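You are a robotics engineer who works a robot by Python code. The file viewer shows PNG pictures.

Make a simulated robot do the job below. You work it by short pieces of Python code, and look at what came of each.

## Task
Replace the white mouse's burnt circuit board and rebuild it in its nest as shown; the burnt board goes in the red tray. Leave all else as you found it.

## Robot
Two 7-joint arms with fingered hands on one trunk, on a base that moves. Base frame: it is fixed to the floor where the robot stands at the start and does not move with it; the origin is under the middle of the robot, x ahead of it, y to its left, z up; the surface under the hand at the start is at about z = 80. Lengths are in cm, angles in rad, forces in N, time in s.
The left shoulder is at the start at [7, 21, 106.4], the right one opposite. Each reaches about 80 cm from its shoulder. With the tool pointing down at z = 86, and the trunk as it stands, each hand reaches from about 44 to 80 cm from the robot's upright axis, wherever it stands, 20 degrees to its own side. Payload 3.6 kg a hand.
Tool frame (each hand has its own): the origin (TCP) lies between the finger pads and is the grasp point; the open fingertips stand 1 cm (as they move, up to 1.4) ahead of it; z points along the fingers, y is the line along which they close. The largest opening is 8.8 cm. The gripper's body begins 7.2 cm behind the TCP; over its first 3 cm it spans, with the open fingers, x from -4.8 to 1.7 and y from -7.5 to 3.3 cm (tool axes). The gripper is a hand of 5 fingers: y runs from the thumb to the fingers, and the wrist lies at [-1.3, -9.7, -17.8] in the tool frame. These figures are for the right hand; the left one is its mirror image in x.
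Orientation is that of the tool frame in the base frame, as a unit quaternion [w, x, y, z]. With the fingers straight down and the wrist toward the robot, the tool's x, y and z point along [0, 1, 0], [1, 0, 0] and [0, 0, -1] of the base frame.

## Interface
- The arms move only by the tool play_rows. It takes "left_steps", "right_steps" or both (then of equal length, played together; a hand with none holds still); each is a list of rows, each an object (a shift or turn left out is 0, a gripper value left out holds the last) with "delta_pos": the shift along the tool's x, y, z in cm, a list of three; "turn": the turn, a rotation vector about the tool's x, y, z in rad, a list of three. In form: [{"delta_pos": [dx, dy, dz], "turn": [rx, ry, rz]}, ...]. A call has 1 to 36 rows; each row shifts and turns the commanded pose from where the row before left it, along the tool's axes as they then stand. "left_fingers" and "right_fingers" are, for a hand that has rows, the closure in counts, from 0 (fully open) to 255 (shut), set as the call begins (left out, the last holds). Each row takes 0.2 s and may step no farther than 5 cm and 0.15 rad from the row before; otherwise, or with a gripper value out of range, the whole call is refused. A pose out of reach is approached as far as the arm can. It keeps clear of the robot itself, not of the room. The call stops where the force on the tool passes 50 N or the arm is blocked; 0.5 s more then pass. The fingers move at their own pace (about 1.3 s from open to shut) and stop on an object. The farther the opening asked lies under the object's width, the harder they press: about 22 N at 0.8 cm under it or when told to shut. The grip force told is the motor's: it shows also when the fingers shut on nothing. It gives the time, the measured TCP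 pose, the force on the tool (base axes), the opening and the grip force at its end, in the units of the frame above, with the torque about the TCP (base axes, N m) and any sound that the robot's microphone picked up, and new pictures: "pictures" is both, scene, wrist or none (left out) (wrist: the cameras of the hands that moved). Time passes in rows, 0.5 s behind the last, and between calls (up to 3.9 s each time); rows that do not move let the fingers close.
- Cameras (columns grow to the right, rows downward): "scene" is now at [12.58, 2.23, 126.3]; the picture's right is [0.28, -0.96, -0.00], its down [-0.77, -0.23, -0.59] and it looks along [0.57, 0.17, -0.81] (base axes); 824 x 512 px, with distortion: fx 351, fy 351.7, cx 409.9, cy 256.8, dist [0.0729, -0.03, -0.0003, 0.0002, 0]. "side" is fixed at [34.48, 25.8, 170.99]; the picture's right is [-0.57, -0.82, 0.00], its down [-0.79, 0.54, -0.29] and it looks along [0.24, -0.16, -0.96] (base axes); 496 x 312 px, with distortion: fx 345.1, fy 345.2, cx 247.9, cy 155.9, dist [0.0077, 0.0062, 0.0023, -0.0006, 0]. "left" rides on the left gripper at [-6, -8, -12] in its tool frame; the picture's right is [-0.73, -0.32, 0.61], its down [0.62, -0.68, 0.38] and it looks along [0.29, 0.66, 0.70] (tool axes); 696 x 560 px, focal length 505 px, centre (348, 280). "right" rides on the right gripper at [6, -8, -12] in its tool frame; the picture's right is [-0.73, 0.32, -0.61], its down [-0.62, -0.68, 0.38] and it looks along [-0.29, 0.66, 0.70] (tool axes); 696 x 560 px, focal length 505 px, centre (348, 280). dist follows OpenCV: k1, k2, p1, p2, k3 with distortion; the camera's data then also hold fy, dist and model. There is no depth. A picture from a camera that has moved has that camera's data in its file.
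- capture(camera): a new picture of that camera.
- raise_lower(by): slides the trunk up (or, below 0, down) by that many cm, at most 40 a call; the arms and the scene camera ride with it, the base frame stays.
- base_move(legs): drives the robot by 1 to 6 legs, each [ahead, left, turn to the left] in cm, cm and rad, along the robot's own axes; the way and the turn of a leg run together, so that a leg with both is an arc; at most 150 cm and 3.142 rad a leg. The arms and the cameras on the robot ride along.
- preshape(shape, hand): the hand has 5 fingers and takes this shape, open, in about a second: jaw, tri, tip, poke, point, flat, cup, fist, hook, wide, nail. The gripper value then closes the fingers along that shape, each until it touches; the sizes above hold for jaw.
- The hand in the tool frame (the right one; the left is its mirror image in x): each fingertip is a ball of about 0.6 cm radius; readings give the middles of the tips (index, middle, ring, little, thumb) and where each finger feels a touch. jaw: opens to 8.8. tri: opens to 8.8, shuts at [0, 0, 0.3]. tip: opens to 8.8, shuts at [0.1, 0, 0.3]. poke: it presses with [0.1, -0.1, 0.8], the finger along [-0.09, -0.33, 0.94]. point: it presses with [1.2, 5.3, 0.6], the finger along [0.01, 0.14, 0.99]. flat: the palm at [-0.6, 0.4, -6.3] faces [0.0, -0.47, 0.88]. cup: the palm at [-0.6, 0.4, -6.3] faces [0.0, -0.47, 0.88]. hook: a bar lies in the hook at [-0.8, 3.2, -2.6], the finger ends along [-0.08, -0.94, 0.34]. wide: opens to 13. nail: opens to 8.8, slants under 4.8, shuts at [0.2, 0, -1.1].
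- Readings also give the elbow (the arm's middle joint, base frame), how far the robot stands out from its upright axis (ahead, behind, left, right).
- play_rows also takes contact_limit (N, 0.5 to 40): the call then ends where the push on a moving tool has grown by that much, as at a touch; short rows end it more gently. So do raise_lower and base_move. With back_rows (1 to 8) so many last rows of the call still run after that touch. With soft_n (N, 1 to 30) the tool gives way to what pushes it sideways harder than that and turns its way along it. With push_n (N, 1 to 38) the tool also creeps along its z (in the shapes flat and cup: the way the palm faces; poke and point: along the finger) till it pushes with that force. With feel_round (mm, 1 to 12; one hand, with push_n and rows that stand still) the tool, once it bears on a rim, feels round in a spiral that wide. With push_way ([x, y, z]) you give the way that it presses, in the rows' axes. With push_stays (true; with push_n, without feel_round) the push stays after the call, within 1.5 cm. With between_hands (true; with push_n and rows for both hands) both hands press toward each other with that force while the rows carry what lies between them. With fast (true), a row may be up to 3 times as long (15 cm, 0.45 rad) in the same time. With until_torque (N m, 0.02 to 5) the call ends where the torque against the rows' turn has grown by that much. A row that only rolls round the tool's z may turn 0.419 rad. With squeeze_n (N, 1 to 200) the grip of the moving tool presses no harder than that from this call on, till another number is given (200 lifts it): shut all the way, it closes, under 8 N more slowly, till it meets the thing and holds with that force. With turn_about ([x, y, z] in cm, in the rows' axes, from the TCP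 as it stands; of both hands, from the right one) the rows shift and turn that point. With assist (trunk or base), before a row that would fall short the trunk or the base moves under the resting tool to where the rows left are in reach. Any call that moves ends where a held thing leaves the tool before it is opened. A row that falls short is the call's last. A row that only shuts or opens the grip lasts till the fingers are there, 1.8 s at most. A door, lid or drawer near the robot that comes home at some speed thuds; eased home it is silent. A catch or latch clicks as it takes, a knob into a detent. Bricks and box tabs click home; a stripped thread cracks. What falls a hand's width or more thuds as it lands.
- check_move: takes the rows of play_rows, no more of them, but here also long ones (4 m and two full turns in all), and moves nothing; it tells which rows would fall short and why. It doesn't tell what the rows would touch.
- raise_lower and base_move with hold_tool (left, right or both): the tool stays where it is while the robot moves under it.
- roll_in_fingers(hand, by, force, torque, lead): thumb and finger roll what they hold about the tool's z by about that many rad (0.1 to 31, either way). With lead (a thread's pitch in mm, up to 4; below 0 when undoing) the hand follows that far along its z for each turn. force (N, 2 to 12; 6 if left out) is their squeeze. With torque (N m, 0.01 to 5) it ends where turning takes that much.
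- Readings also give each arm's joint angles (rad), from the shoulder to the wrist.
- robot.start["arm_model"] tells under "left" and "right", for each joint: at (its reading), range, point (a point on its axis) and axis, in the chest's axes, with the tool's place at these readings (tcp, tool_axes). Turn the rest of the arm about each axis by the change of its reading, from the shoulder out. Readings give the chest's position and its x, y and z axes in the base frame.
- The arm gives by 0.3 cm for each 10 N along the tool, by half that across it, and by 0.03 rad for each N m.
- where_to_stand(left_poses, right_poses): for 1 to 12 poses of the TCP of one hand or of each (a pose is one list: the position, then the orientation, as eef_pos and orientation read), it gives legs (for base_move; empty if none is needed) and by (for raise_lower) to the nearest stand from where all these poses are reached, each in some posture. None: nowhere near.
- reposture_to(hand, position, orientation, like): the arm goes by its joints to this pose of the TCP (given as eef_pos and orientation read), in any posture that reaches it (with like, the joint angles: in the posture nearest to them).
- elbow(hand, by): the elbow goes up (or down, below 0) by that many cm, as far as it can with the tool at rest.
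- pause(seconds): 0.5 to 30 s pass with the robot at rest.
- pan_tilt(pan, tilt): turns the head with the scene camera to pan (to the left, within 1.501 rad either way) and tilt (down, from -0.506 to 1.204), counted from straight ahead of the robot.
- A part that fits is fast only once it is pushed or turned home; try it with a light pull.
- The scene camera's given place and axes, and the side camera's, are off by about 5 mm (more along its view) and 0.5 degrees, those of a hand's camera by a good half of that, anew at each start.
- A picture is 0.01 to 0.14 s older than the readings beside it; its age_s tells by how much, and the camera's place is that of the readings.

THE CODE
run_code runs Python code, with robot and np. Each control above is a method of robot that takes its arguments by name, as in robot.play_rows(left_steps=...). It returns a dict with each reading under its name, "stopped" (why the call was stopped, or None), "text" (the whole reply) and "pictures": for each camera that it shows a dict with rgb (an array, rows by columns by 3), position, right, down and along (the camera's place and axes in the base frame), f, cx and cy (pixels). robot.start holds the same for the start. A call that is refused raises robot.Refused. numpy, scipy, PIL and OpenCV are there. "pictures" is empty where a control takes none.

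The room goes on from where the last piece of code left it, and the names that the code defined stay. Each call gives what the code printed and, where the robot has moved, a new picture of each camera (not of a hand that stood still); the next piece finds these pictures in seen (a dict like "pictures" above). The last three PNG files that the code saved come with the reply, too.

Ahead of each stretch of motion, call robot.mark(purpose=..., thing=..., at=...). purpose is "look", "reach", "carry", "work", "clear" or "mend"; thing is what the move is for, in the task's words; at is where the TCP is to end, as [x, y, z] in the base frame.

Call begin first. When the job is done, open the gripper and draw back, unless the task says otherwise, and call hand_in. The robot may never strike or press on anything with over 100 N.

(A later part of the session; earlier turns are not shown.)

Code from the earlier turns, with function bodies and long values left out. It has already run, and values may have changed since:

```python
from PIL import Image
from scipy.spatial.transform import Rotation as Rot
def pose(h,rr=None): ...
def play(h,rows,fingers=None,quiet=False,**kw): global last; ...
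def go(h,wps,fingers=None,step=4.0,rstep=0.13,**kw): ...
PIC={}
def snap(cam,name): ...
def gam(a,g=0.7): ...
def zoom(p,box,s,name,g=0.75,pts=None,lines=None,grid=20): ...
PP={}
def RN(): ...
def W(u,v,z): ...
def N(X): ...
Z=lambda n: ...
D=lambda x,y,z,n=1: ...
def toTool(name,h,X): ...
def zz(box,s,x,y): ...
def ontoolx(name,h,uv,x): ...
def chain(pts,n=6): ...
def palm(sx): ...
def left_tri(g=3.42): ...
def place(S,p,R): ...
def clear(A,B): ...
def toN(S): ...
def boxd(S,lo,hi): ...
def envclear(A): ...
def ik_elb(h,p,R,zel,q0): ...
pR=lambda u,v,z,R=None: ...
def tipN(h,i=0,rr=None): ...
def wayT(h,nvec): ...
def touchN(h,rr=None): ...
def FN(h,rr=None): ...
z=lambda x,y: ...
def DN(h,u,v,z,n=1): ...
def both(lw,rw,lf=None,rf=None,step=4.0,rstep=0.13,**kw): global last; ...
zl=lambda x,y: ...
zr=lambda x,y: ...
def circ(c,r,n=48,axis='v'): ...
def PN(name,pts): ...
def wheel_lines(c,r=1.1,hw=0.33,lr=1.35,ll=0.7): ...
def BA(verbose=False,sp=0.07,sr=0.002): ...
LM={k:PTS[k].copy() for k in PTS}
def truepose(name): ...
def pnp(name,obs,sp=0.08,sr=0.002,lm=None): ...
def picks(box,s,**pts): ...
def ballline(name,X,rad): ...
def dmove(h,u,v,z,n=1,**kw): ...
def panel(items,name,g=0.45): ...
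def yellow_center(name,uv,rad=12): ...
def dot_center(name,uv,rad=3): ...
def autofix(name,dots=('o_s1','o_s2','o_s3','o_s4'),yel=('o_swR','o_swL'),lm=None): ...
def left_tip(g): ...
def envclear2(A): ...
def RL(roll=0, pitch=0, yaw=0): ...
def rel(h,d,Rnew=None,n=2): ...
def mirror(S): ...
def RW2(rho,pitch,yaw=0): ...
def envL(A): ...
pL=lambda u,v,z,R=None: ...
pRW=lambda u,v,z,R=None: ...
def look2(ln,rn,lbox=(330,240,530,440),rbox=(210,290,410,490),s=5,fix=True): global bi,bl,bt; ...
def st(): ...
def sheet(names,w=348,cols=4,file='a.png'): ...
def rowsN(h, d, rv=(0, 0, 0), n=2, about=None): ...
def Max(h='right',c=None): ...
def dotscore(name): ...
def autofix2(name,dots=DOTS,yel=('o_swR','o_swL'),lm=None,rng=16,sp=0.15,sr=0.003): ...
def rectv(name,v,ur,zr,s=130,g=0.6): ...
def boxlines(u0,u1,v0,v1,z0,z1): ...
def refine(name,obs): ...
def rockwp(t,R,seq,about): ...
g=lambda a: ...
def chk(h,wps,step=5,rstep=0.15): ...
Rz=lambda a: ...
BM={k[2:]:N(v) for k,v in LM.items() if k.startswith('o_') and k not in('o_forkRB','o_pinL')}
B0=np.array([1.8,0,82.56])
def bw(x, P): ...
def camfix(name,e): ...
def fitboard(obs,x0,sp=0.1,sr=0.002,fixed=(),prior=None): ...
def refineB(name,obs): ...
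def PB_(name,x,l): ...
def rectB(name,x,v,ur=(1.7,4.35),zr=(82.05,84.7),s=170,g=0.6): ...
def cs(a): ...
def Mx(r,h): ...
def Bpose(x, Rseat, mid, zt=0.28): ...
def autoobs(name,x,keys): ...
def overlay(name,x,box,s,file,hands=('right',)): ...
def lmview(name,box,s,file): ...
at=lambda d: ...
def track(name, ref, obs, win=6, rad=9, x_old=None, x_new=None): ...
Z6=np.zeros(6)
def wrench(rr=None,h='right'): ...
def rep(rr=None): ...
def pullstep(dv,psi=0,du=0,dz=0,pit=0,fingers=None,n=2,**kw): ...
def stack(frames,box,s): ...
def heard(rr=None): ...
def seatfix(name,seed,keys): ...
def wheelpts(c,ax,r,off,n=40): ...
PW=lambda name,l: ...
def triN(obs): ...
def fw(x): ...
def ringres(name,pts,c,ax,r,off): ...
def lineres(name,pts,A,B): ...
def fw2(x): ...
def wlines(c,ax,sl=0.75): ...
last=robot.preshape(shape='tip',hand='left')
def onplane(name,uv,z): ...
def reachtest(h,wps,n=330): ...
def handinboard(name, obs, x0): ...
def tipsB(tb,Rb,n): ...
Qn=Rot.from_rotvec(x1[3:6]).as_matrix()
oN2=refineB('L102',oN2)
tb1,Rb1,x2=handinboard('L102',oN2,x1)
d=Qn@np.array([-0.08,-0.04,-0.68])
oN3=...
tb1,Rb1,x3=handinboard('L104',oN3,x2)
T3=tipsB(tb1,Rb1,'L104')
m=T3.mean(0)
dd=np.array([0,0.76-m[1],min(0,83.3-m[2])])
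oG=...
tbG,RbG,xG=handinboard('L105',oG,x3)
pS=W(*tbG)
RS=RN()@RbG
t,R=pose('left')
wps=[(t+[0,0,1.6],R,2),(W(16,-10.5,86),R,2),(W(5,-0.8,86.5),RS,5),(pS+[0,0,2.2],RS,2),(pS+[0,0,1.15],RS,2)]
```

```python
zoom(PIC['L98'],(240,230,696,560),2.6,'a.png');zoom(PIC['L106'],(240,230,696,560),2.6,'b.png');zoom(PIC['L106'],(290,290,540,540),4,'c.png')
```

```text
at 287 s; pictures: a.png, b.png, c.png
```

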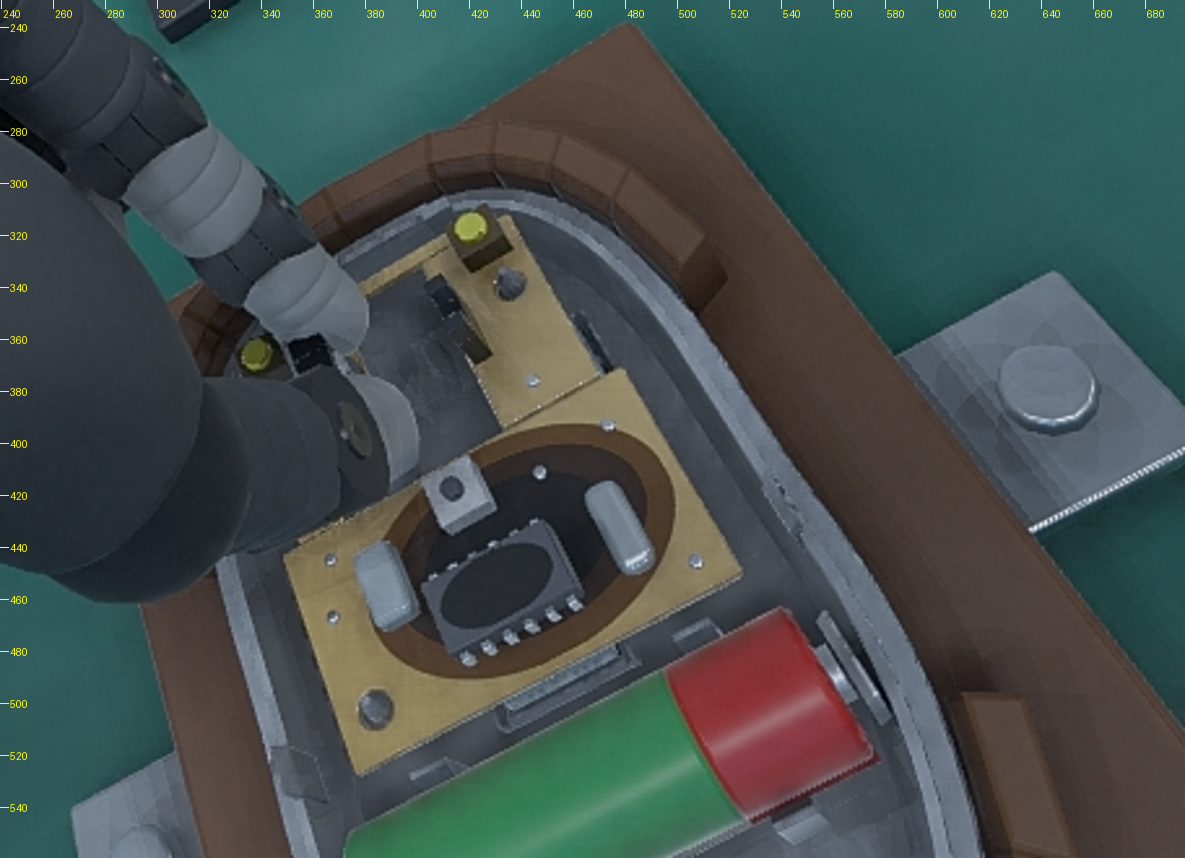

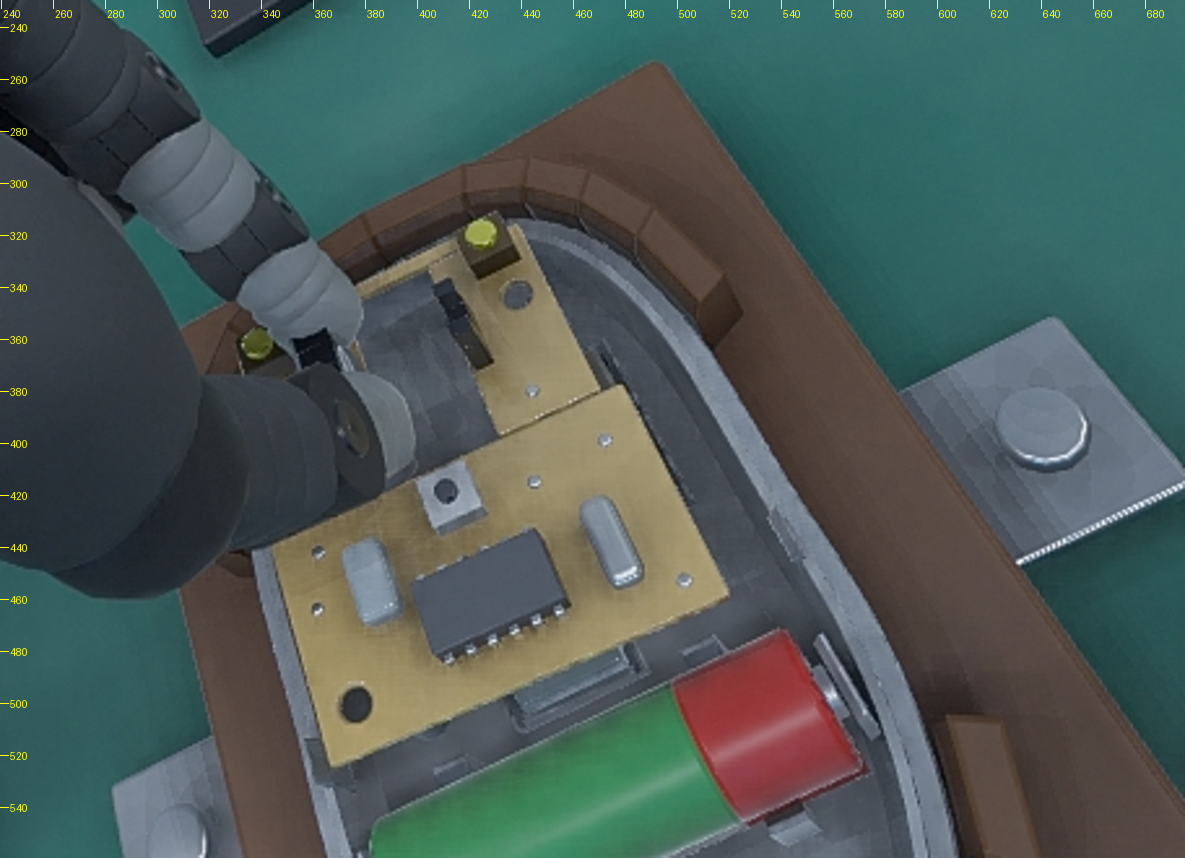

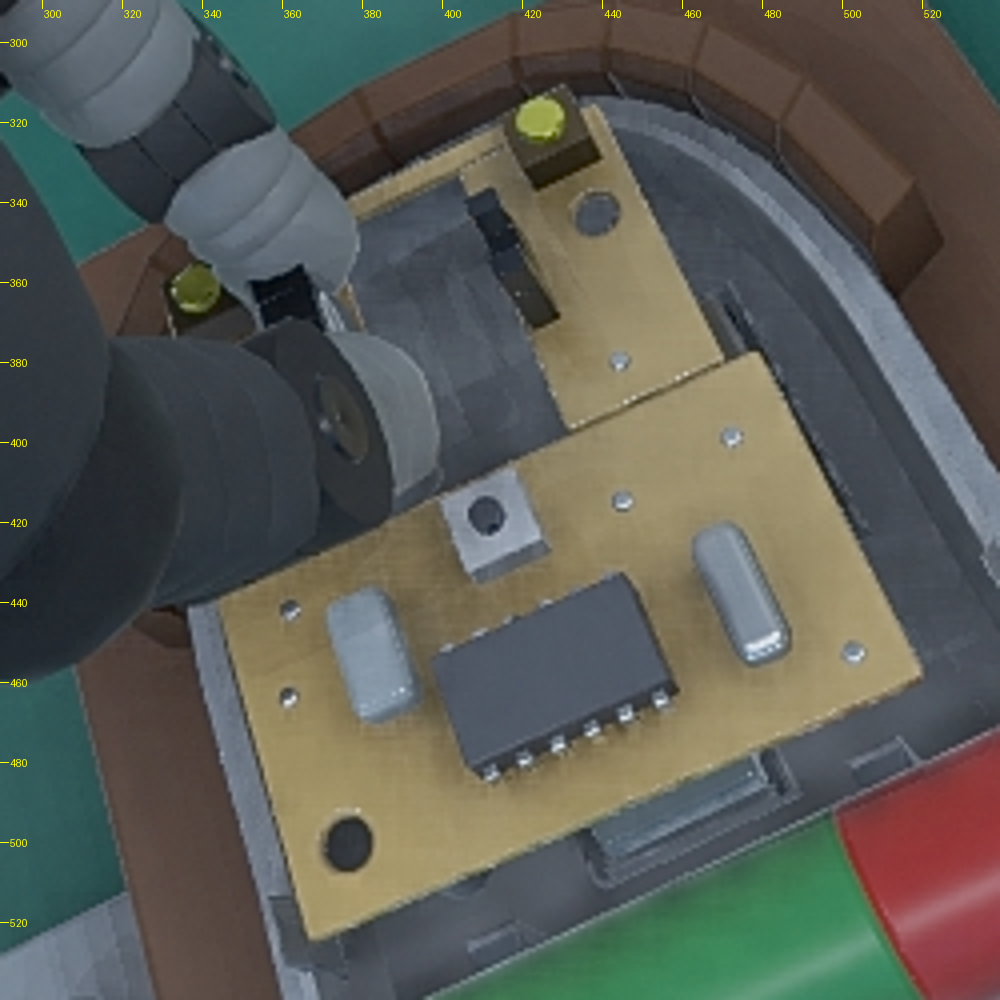

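```python
bx=(240,230)
o98=refineB('L98',picks(bx,2.6,swR=(470,226),swL=(256,353),dpi=(452,487),s1=(533,381),s2=(540,472),s4=(608,425),s3=(697,561),l2=(331,560),l3=(333,617),stR=(622,368),RR=(742,575),RL=(358,775),stL=(283,556)))
print(pnp('L98',{'o_'+k:v for k,v in o98.items()},sp=0.3,sr=0.004))
A=dict(a=((628,22),(657,60),81.42),b=((1057,270),(1055,317),80.39),c=((1047,385),(1041,425),80.72),d=((72,806),(113,787),80.39),e=((963,691),(947,714),82.8),f=((1022,697),(1001,721),82.8),g=((707,236),(724,273),82.8),
 h=((667,672),(674,682),83.1),i=((750,823),(742,822),83.1),j=((824,613),(822,634),83.4),k=((713,620),(715,636),82.5),l=((411,776),(434,769),82.5),m=((777,825),(769,828),82.8))
for k,(p,q,z) in A.items(): LM['x_'+k]=W(*onplane('L98',zz(bx,2.6,*p),z))
oB=refineB('L106',picks((290,290),4,swR=(540,118),swL=(196,288),dpi=(486,514),s1=(619,360),s2=(623,500),s4=(731,436),s3=(853,652),l2=(290,609),l3=(289,697),hL=(348,843),hR=(597,213),stR=(757,351),RR=(923,676),RL=(310,940)))
oB.update({'@x_'+k:np.array(zz(bx,2.6,*q)) for k,(p,q,z) in A.items()})
X5=fitboard({'L106':oB},np.array([0,0,1.3,0,0,0.]),sp=0.3,sr=0.004)
for k in('hL','hR'): print(k,(N(bw(X5,BM[k]))-BM[k]).round(2))
print('base shift in nest', (N(LM['nFR'])-N(LM['x_a'])).round(2),(N(LM['tRf'])-N(LM['x_b'])).round(2),(N(LM['tLf'])-N(LM['x_d'])).round(2))
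```

```text
{'o_swR': [-0.1, -0.2], 'o_swL': [-0.1, 0.4], 'o_dpi': [-0.1, 0.7], 'o_s1': [0.2, 0.4], 'o_s2': [-0.1, -0.1], 'o_s4': [0.2, 0.2], 'o_s3': [-0.2, -0.1], 'o_l2': [-0.1, -0.6], 'o_l3': [0.1, -0.6], 'o_stR': [-0.2, -0.0], 'o_RR': [0.5, -0.4], 'o_RL': [-0.3, 0.3], 'o_stL': [0.5, 0.1]}
L106 [ 0.21  0.11 -0.06] {'swR': [-0.1, -0.1], 'swL': [0.4, -0.5], 'dpi': [-0.1, 0.4], 's1': [0.4, 0.3], 's2': [-0.3, 0.0], 's4': [0.1, -0.1], 's3': [-0.2, -0.5], 'l2': [0.0, -0.8], 'l3': [0.1, -0.4], 'hL': [-0.2, 0.3], 'hR': [-1.3, 0.7], 'stR': [0.1, -0.1], 'RR': [0.2, 0.1], 'RL': [0.2, 0.4], '@x_a': [-0.3, 0.2], '@x_b': [0.4, -0.7], '@x_c': [0.0, -0.0], '@x_d': [-0.2, -1.4], '@x_e': [-0.2, -1.0], '@x_f': [-0.2, -0.7], '@x_g': [0.1, 0.8], '@x_h': [-0.2, 0.5], '@x_i': [1.3, 1.1], '@x_j': [-0.7, 0.5], '@x_k': [1.2, 0.0], '@x_l': [-0.3, 0.1], '@x_m': [0.6, -0.2]}
shift [-0.21  0.06  1.14] rot deg [ 2.9  0.5 -1. ] sd [0.02 0.01 0.03] [0.6 0.5 0.2]
hL [-0.18  0.1   1.26]
hR [-0.24  0.04  1.05]
base shift in nest [-0.04  0.02  0.  ] [-0.06  0.08 -0.  ] [-0.04  0.11 -0.  ]
at 287 s; pictures: none, as the robot has not moved
```

```python
off=N(pose('left')[0])-N(truepose('L106')[0])
play('left',rowsN('left',(-X5[0],-X5[1],0.6-X5[2]),-np.degrees(X5[3:6]),2,about=B0+X5[:3]+off)+Z(1),quiet=True)
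snap('left','L107');Xg=np.array([0,0,0.6,0,0,0.])
PP['L107']=np.zeros(6)
oB2={k:v for k,v in oB.items() if not k.startswith('@')};oB2=refineB('L107',oB2)
oB2.update(track('L107','L106',{k:v for k,v in oB.items() if k.startswith('@')},win=7,rad=14))
X6=fitboard({'L107':oB2},Xg,sp=0.3,sr=0.004)
for k in('hL','hR'): print(k,(N(bw(X6,BM[k]))-BM[k]).round(2))
zoom(PIC['L107'],(290,290,540,540),4,'a.png',pts=PB_('L107',X6,list(BM.values())))
```

```text
L107 [ 0.05  0.13 -0.07] {'swR': [-0.1, -0.1], 'swL': [0.4, -1.0], 'dpi': [-0.2, 0.4], 's1': [0.4, 0.3], 's2': [-0.3, 0.0], 's4': [0.1, -0.1], 's3': [-0.2, -0.6], 'l2': [0.1, -0.7], 'l3': [0.1, -0.4], 'hL': [-0.2, 0.3], 'hR': [-1.3, 0.7], 'stR': [0.1, -0.1], 'RR': [0.2, 0.1], 'RL': [0.2, 0.4], '@x_a': [-0.0, 0.1], '@x_b': [0.8, -0.6], '@x_c': [-0.5, -0.1], '@x_e': [-0.4, -0.8], '@x_f': [0.1, -0.1], '@x_g': [0.2, 0.6], '@x_j': [0.0, 0.7], '@x_k': [1.2, 0.1], '@x_l': [-0.8, 0.0]}
shift [-0.02 -0.04  0.52] rot deg [ 0.1 -0.1 -0.1] sd [0.02 0.01 0.05] [0.6 0.5 0.2]
hL [-0.02 -0.04  0.52]
hR [-0.02 -0.05  0.52]
at 287 s; pictures: scene, left, side, a.png
```

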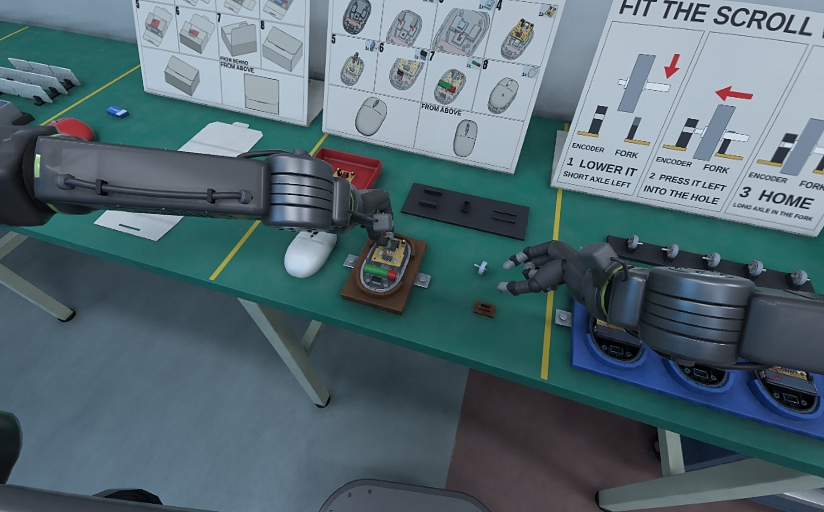

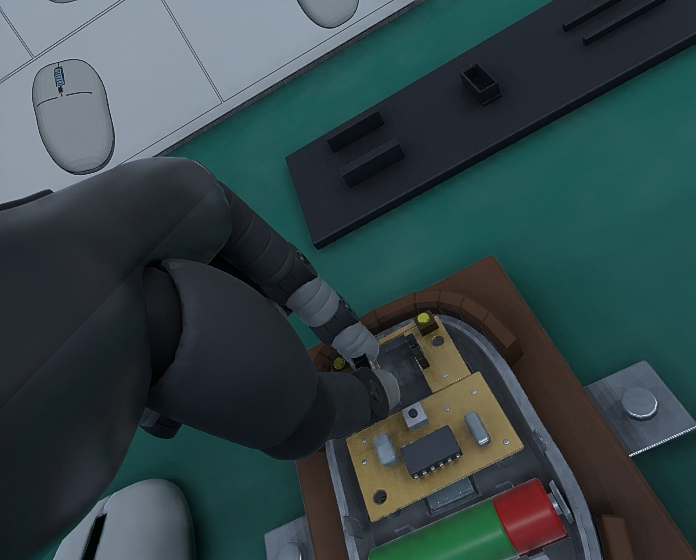

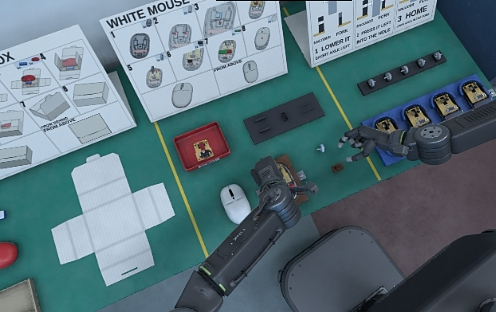

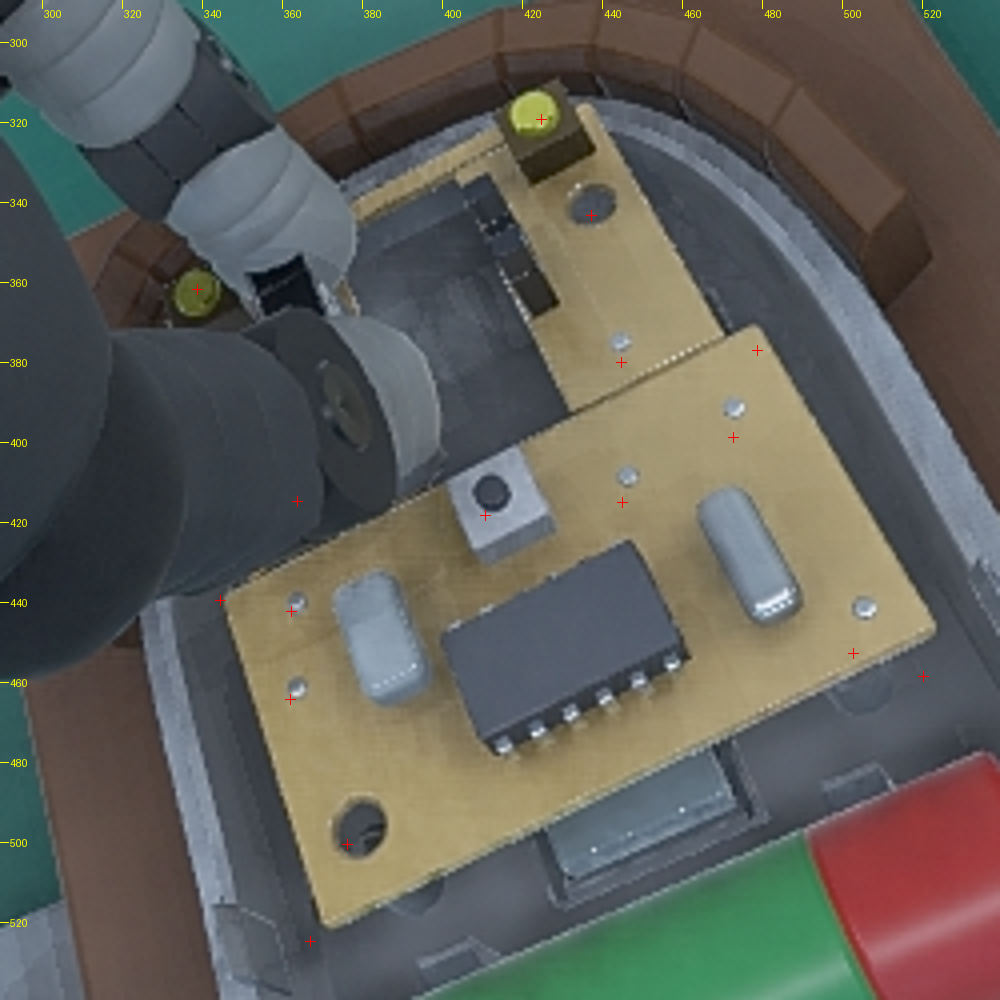

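```python
print(FN('left').round(1),touchN('left'),last['left_finger_gap'])
oB3=refineB('L107',picks((290,290),4,swR=(535,113),swL=(197,294),dpi=(491,492),s1=(620,342),s2=(628,476),s4=(734,408),s3=(865,607),l2=(297,602),l3=(297,688),hL=(360,828),stR=(758,324),RR=(937,629),RL=(327,928)))
oB3.update({k:v for k,v in oB2.items() if k.startswith('@')})
X6=fitboard({'L107':oB3},Xg,sp=0.3,sr=0.004)
for k in('hL','hR','RR','swL'): print(k,(N(bw(X6,BM[k]))-BM[k]).round(2))
snap('right','R101');zoom(PIC['R101'],(0,240,130,400),7,'b.png')
print(N(truepose('L107')[0]).round(2),N(truepose('L106')[0]).round(2))
```

```text
[ 0.1 -0.1  0.4] [(0, [3.63, 0.71, 83.95], [-0.3, -0.02, -0.02]), (4, [2.71, 0.7, 84.03], [0.44, -0.06, -0.11])] 0.6
L107 [ 0.05  0.13 -0.07] {'swR': [0.1, -0.2], 'swL': [-0.1, -0.1], 'dpi': [0.1, 0.3], 's1': [0.2, 0.4], 's2': [-0.2, 0.2], 's4': [0.1, -0.1], 's3': [-0.1, -0.2], 'l2': [0.3, -0.6], 'l3': [0.1, -0.3], 'hL': [0.1, 0.4], 'stR': [-0.4, 0.2], 'RR': [0.0, -0.3], 'RL': [-0.3, 0.2], '@x_a': [-0.0, 0.1], '@x_b': [0.8, -0.6], '@x_c': [-0.5, -0.1], '@x_e': [-0.4, -0.8], '@x_f': [0.1, -0.1], '@x_g': [0.2, 0.6], '@x_j': [0.0, 0.7], '@x_k': [1.2, 0.1], '@x_l': [-0.8, 0.0]}
shift [ 0.03 -0.12  0.6 ] rot deg [1.4 3.6 3. ] sd [0.02 0.01 0.05] [0.5 0.4 0.2]
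hL [-0.05 -0.24  0.78]
hR [ 0.11 -0.04  0.46]
RR [ 0.15 -0.26  0.7 ]
swL [-0.02 -0.02  0.5 ]
[ 3.    0.81 84.11] [ 2.83  0.84 84.76]
at 287 s; pictures: b.png
```

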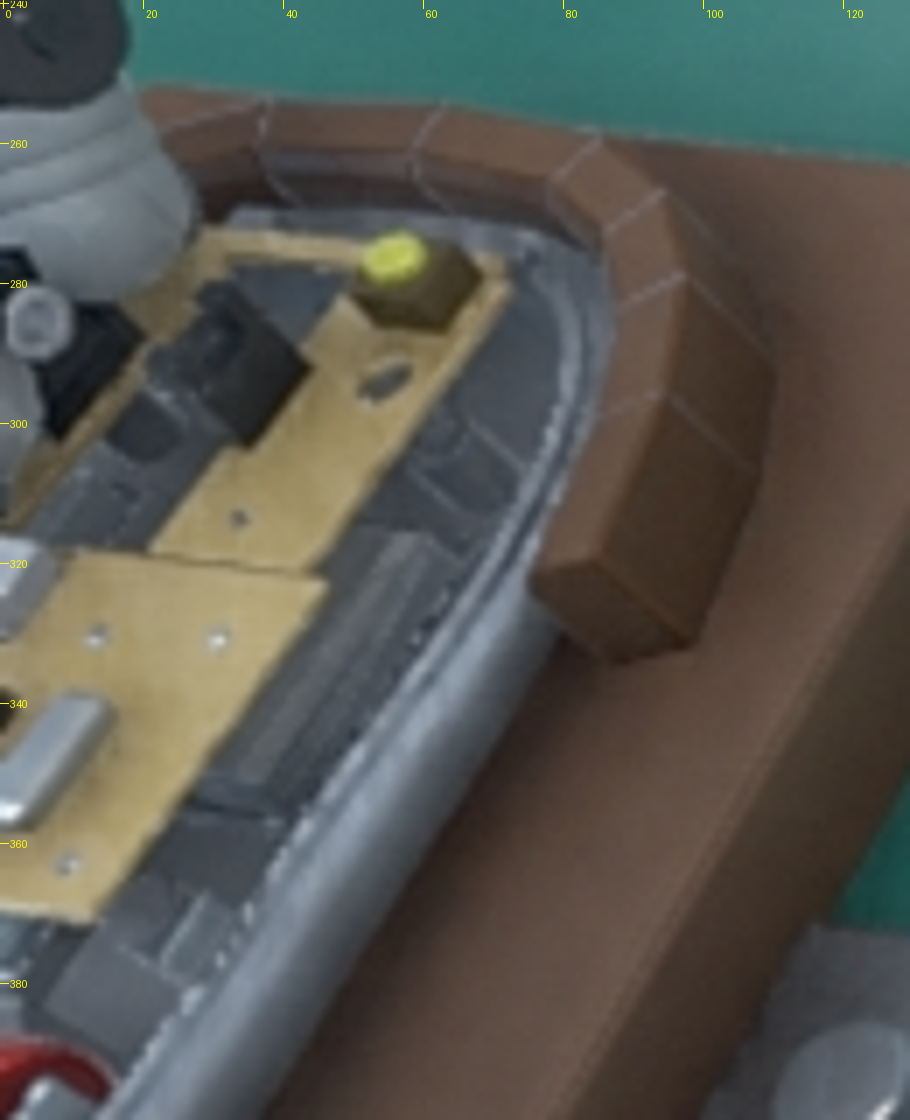

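```python
snap('left','L108');snap('scene','S19')
print(X6, B0)
print({k:np.round(v,2).tolist() for k,v in BM.items()})
print({k:np.round(v,1).tolist() for k,v in oB3.items()})
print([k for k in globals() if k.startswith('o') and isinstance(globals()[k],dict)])
Image.fromarray(gam(PIC['L108']['rgb'],0.75)).save('a.png')
PP['L108']=PP['L107'].copy()
overlay('L108',X6,(290,290,540,500),4,'b.png',hands=('left',))
```

```text
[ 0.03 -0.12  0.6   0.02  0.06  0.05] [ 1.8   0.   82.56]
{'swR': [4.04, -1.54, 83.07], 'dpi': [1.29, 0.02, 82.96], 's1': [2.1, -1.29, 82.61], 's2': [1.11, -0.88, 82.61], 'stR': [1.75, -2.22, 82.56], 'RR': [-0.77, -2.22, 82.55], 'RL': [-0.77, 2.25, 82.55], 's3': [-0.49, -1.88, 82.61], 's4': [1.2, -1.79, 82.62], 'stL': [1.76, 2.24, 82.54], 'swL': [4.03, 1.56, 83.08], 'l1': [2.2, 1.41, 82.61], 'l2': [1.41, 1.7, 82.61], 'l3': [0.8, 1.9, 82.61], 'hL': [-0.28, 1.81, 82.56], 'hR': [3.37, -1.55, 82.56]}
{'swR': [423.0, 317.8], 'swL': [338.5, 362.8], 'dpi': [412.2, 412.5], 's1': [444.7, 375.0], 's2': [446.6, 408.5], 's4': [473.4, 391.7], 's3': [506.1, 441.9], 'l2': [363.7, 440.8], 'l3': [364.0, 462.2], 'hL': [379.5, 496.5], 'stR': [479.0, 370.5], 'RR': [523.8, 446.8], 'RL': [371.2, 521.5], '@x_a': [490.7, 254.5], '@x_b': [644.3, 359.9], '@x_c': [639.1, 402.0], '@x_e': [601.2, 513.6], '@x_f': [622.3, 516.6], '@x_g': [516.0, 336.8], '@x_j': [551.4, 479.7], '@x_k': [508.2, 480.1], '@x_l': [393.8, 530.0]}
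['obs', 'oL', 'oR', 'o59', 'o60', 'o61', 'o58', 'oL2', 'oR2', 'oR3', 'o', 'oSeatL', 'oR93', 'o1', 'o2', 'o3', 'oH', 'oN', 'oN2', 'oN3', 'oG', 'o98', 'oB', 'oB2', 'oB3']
at 287 s; pictures: a.png, b.png
```

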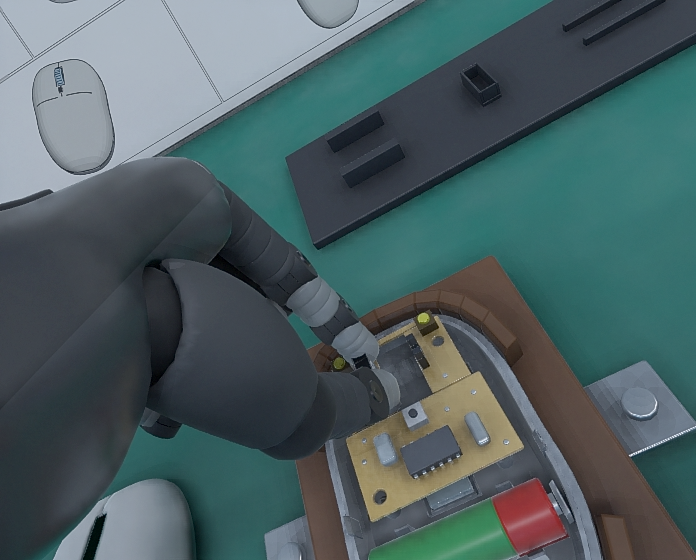

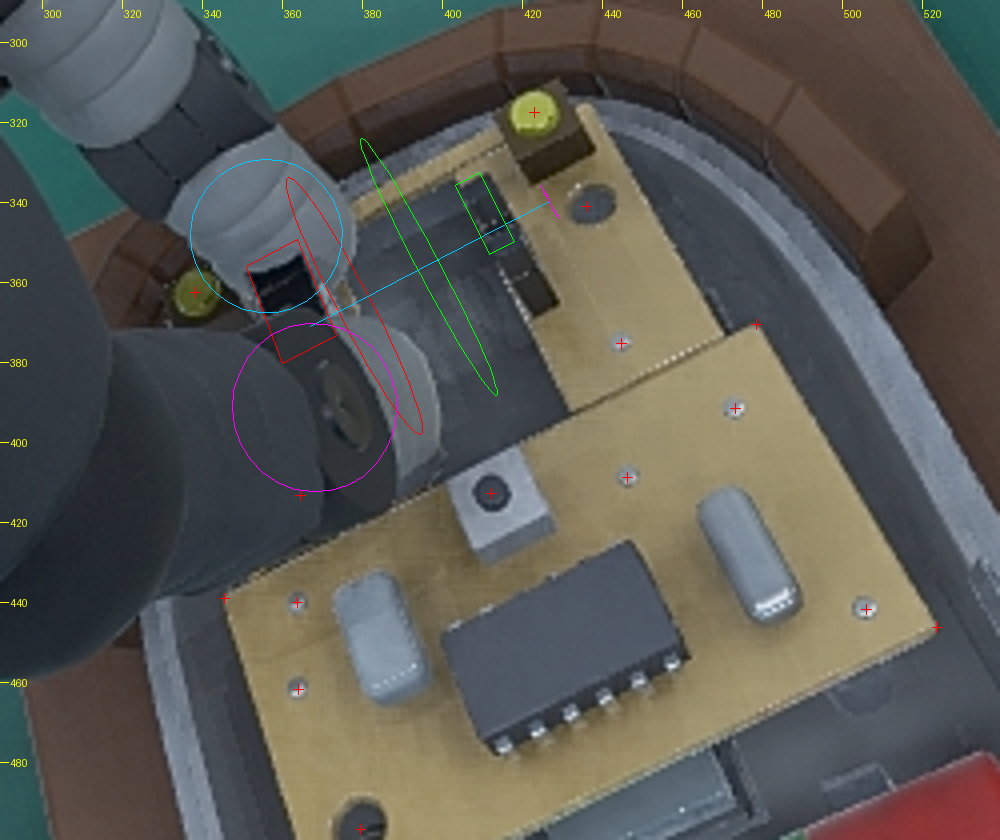

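```python
print(pose('left')[0],N(pose('left')[0]))
robot.mark(purpose='carry',thing='new circuit board',at=[float(x) for x in W(2.97,0.95,84.1)])
r=play('left',rowsN('left',(-X6[0],-X6[1],-0.05),-np.degrees(X6[3:6]),n=3,about=B0+X6[:3]),contact_limit=3,quiet=True)
print(r['stopped'],FN('left',r).round(1),r['left_finger_gap'],N(pose('left')[0]).round(2))
snap('left','L109');PP['L109']=PP['L107'].copy()
zoom(PIC['L109'],(290,290,540,540),4,'b.png')
```

```text
[47.78  8.   84.31] [ 3.14  0.86 84.31]
None [-0.4 -0.5  0. ] 0.45 [ 3.02  0.93 84.17]
at 289 s; pictures: scene, left, side, b.png
```

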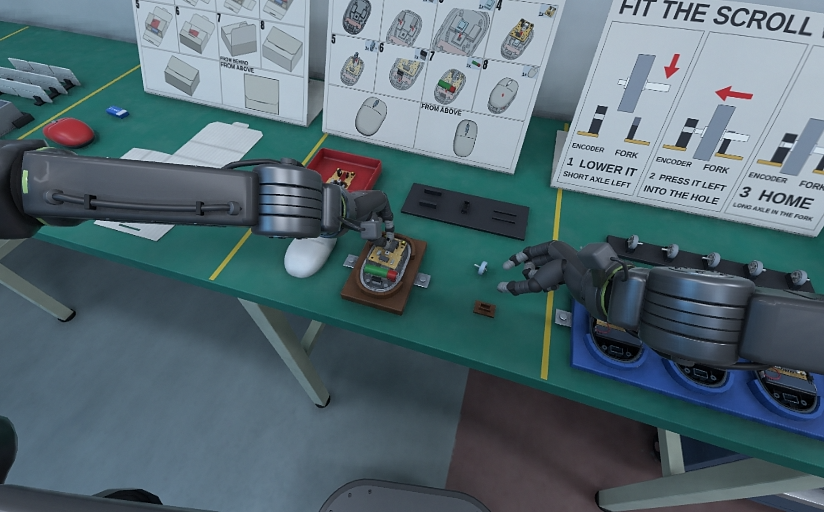

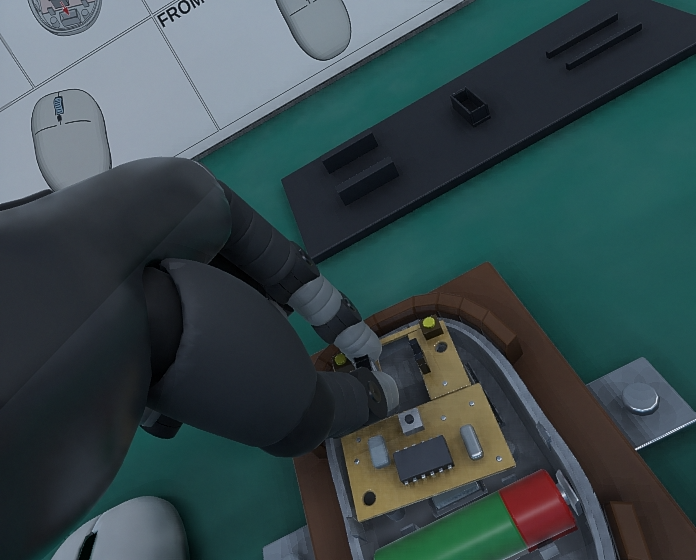

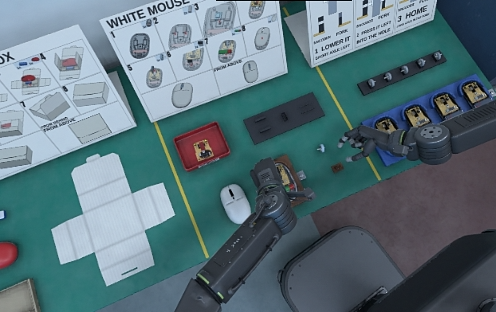

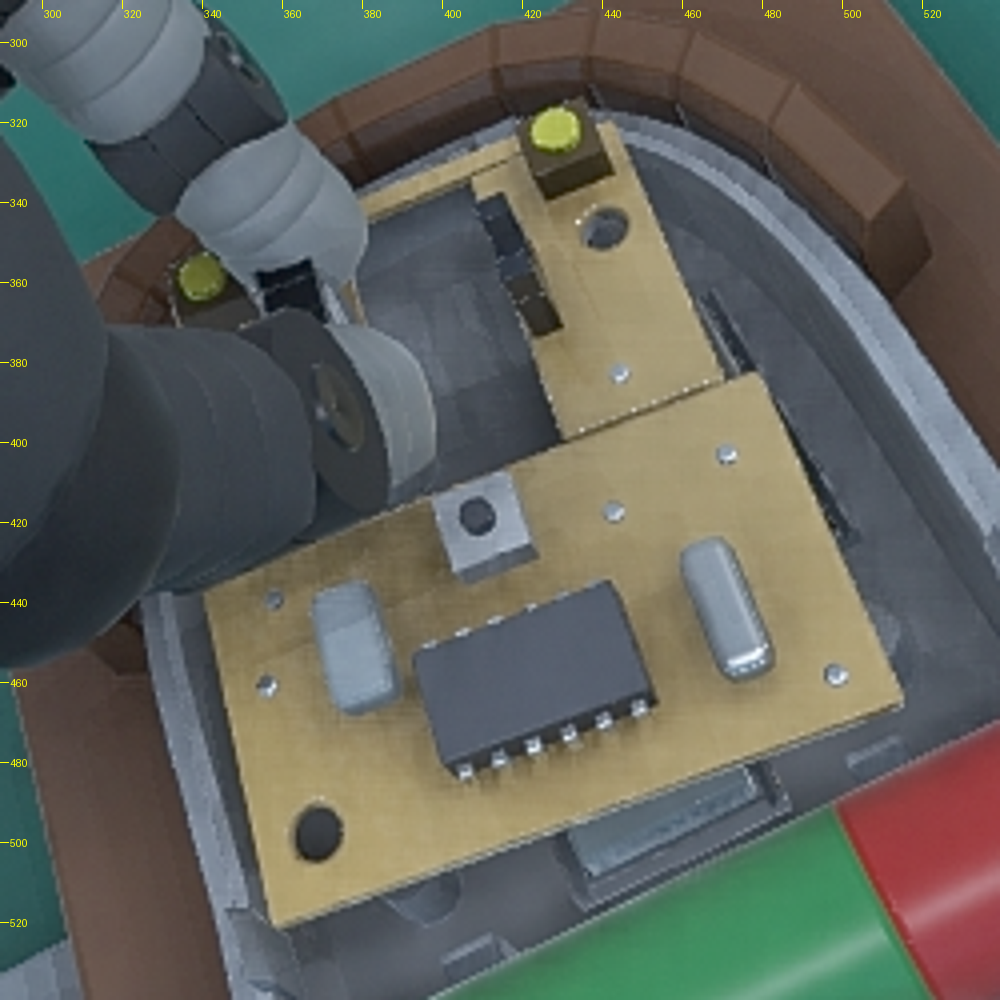

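```python
box=(290,290);s=4
o109=picks(box,s,swR=(556,129),swL=(201,275),dpi=(478,516),s1=(620,373),s2=(614,512),s4=(726,454),s3=(835,675),l2=(275,599),l3=(267,685),hL=(318,833),stR=(761,372),RR=(904,704),RL=(275,927),hR=(604,228))
lm={k:v for k,v in oB3.items() if k.startswith('@')}
tk=track('L109','L107',lm,rad=16)
print(tk.keys())
o109.update(tk)
X7=fitboard({'L109':o109},X6)
for k in('hL','hR'): print(k,(bw(X7,BM[k])-np.array(BM[k])).round(2))
print(lmview('L109',(280,220,696,560),2.4,'a.png'))
zoom(PIC['L109'],(400,310,480,390),10,'b.png',pts=PB_('L109',Z6,[(3.37,-1.55,82.93),(3.37,-1.55,82.56)]))
```

```text
dict_keys(['@x_a', '@x_b', '@x_e', '@x_f', '@x_g', '@x_j', '@x_l'])
L109 [ 0.1  -0.03  0.05] {'swR': [0.1, -0.0], 'swL': [0.2, -0.2], 'dpi': [-0.4, -0.1], 's1': [0.1, 0.4], 's2': [-0.1, -0.0], 's4': [0.5, 0.3], 's3': [0.2, 0.2], 'l2': [0.2, -0.1], 'l3': [0.5, 0.2], 'hL': [-0.3, -0.0], 'stR': [-0.9, -0.2], 'RR': [0.1, -0.3], 'RL': [-0.1, -0.0], 'hR': [-1.0, -0.0], '@x_a': [-0.2, 0.4], '@x_b': [0.2, -0.4], '@x_e': [-0.9, -0.4], '@x_f': [0.1, -0.0], '@x_g': [0.6, 0.6], '@x_j': [0.3, -0.4], '@x_l': [-0.2, 1.6]}
shift [0.04 0.11 0.47] rot deg [ 1.7 -2.4 -5.6] sd [0.02 0.01 0.04] [0.5 0.4 0.2]
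hL [45.16  8.02  0.45]
hR [44.06  7.12  0.49]
{'nFR': [486.8, 261.9], 'tRf': [641.8, 358.8], 'bR': [638.0, 398.3], 'dpi': [395.3, 392.1], 'mNL': [312.8, 257.9], 'wRRo': [629.2, 507.0], 'o_pinL': [386.6, 505.4], 'x_a': [486.7, 261.0], 'x_b': [643.1, 356.1], 'x_c': [639.4, 396.6], 'x_e': [609.2, 500.6], 'x_f': [631.1, 503.0], 'x_g': [516.0, 334.9], 'x_h': [498.7, 491.0], 'x_i': [529.2, 546.9], 'x_j': [558.4, 469.1], 'x_k': [515.6, 474.3], 'x_l': [399.1, 530.4], 'x_m': [539.0, 549.0]}
at 289 s; pictures: a.png, b.png
```

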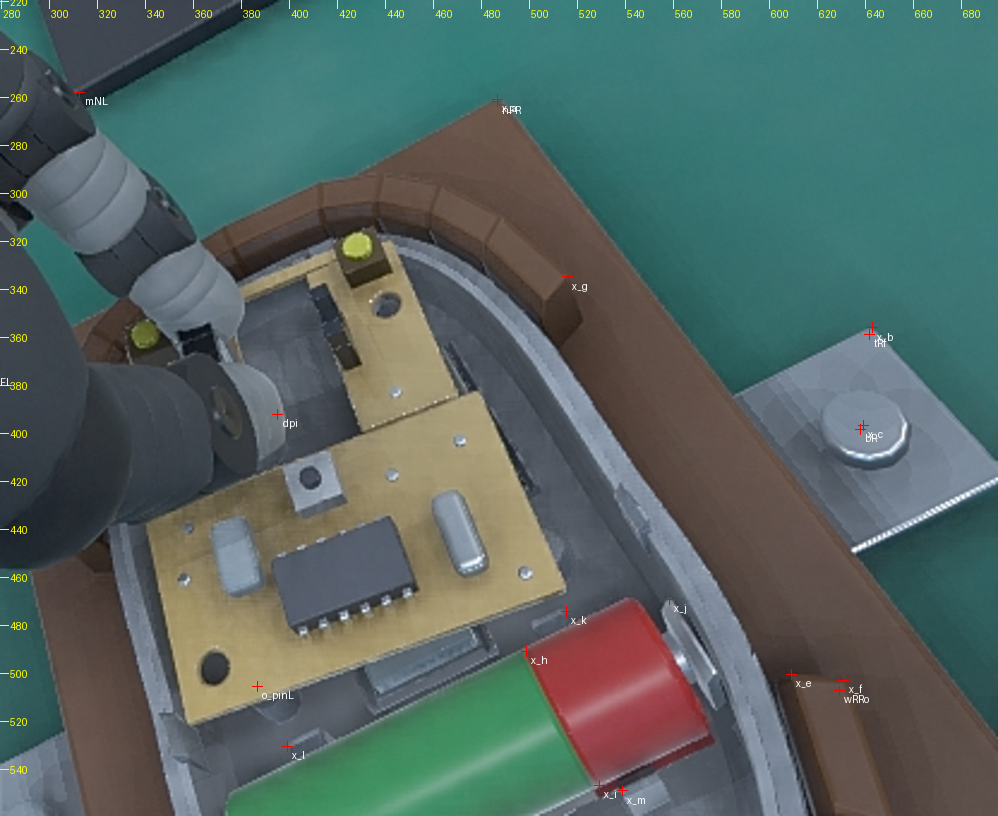

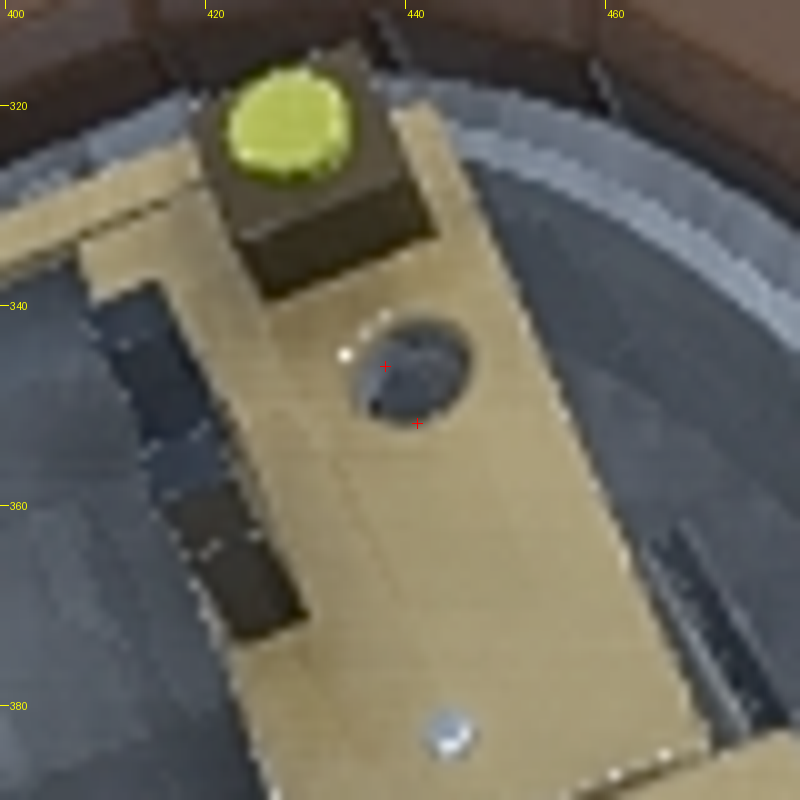

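```python
def holes(x):
    for k in('hL','hR'): print(k,(N(bw(x,BM[k]))-np.array(BM[k])).round(2))
holes(X7)
t0,R0=truepose('L107');t1,R1=truepose('L109')
print('hand moved',(N(t1)-N(t0)).round(2),np.degrees(RN().T@Rot.from_matrix(R1@R0.T).as_rotvec()).round(1))
r=play('left',rowsN('left',(-X7[0],-X7[1],0.05),(-1.2,2.0,5.0),n=4,about=B0+X7[:3]),contact_limit=3,quiet=True)
print(r['stopped'],FN('left',r).round(1),r['left_finger_gap'],N(pose('left')[0]).round(2))
snap('left','L110');PP['L110']=PP['L109'].copy()
zoom(PIC['L110'],(290,290,540,540),4,'b.png')
```

```text
hL [0.23 0.3  0.45]
hR [-0.12 -0.03  0.49]
hand moved [0.01 0.06 0.03] [-1.4 -3.2 -2.8]
None [ 0.4 -0.5  0. ] 0.53 [ 2.96  0.96 84.18]
at 290 s; pictures: scene, left, side, b.png
```

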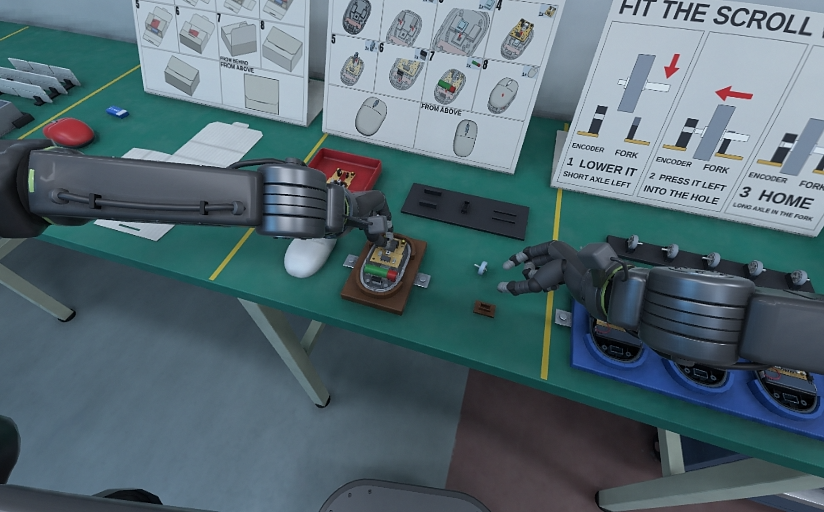

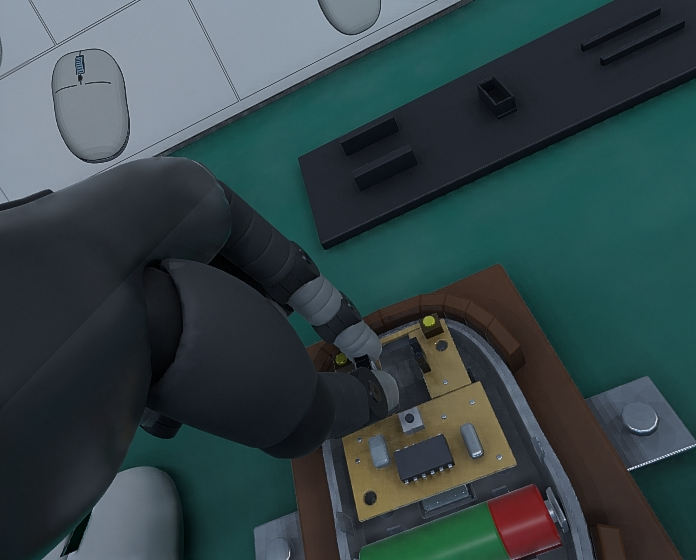

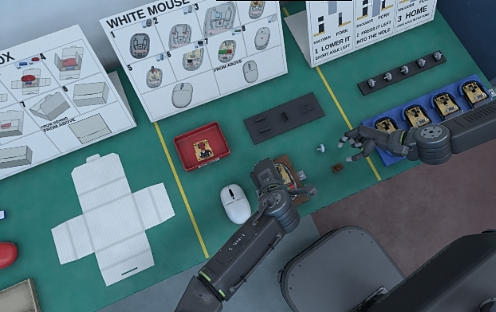

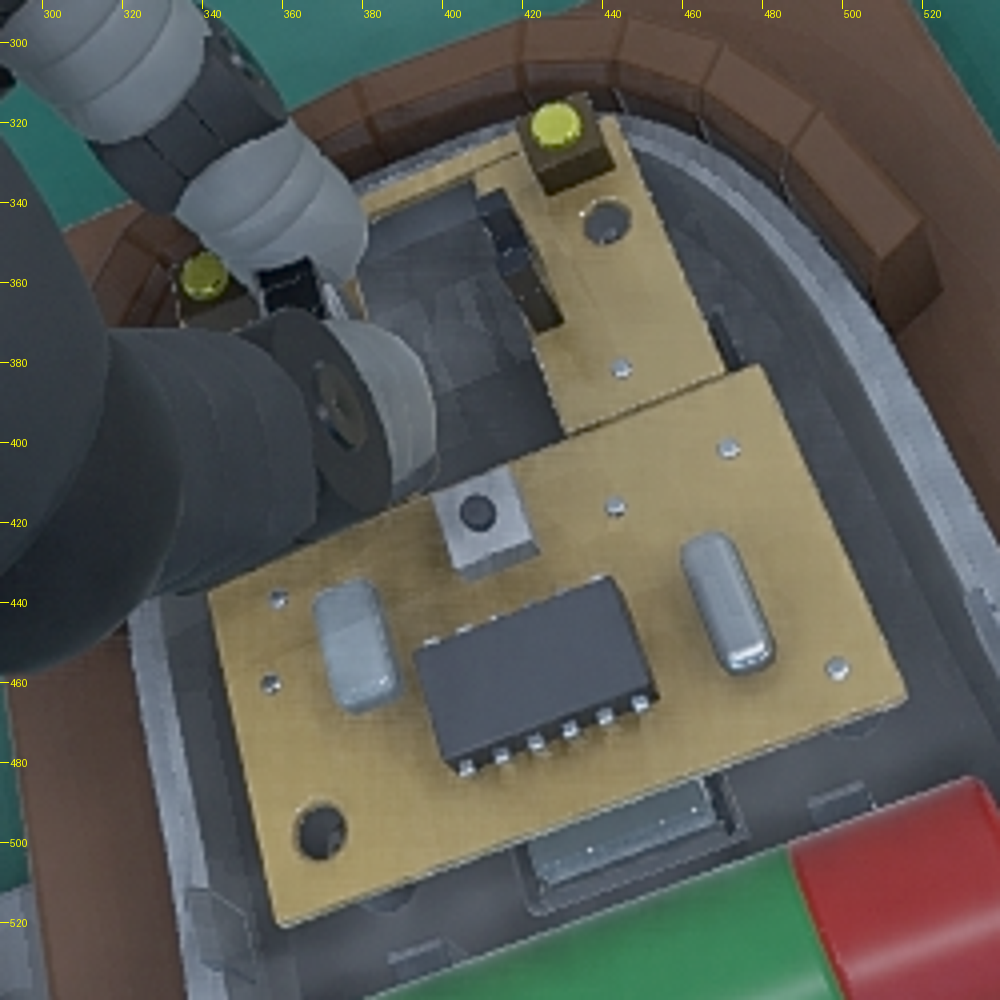

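```python
o110=picks(box,s,swR=(556,124),swL=(204,275),dpi=(478,513),s1=(622,368),s2=(616,506),s4=(728,448),s3=(837,668),l2=(279,599),l3=(270,683),hL=(321,831),stR=(759,365),RR=(907,695),RL=(280,925),hR=(605,221))
tk=track('L110','L107',lm,rad=16);print(tk.keys());o110.update(tk)
X8=fitboard({'L110':o110},X7);holes(X8)
```

```text
dict_keys(['@x_a', '@x_b', '@x_e', '@x_f', '@x_g', '@x_j', '@x_l'])
L110 [ 0.07  0.05 -0.1 ] {'swR': [-0.0, -0.1], 'swL': [0.1, -0.1], 'dpi': [-0.2, -0.3], 's1': [0.0, 0.2], 's2': [-0.2, 0.1], 's4': [0.3, 0.1], 's3': [0.2, 0.1], 'l2': [0.2, -0.4], 'l3': [0.7, 0.4], 'hL': [-0.0, -0.0], 'stR': [-0.1, -0.4], 'RR': [-0.1, -0.0], 'RL': [-0.2, 0.1], 'hR': [-0.9, 0.3], '@x_a': [0.1, 0.1], '@x_b': [0.5, -0.6], '@x_e': [-0.4, -1.2], '@x_f': [0.1, -0.1], '@x_g': [-0.1, 1.2], '@x_j': [0.3, 0.3], '@x_l': [-0.3, 0.3]}
shift [ 0.01 -0.02  0.53] rot deg [-1.  -0.1 -0.5] sd [0.02 0.01 0.04] [0.5 0.4 0.2]
hL [ 0.03 -0.    0.5 ]
hR [-0.   -0.04  0.56]
at 290 s; pictures: none, as the robot has not moved
```

```python
robot.mark(purpose='carry',thing='new circuit board',at=[float(x) for x in W(2.96,0.98,83.65)])
r=play('left',rowsN('left',(0,0.02,-0.56),(0.5,0,0),n=4,about=B0+X8[:3]),contact_limit=3,quiet=True)
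print(r['stopped'],FN('left',r).round(1),r['left_finger_gap'],N(pose('left')[0]).round(2),[l for l in r['text'].split('\n') if 'heard' in l])
snap('left','L111');PP['L111']=PP['L110'].copy()
zoom(PIC['L111'],(290,290,540,540),4,'b.png')
```

```text
None [ 0.2 -1.  -0.5] 0.56 [ 2.94  1.03 83.74] []
at 291 s; pictures: scene, left, side, b.png
```

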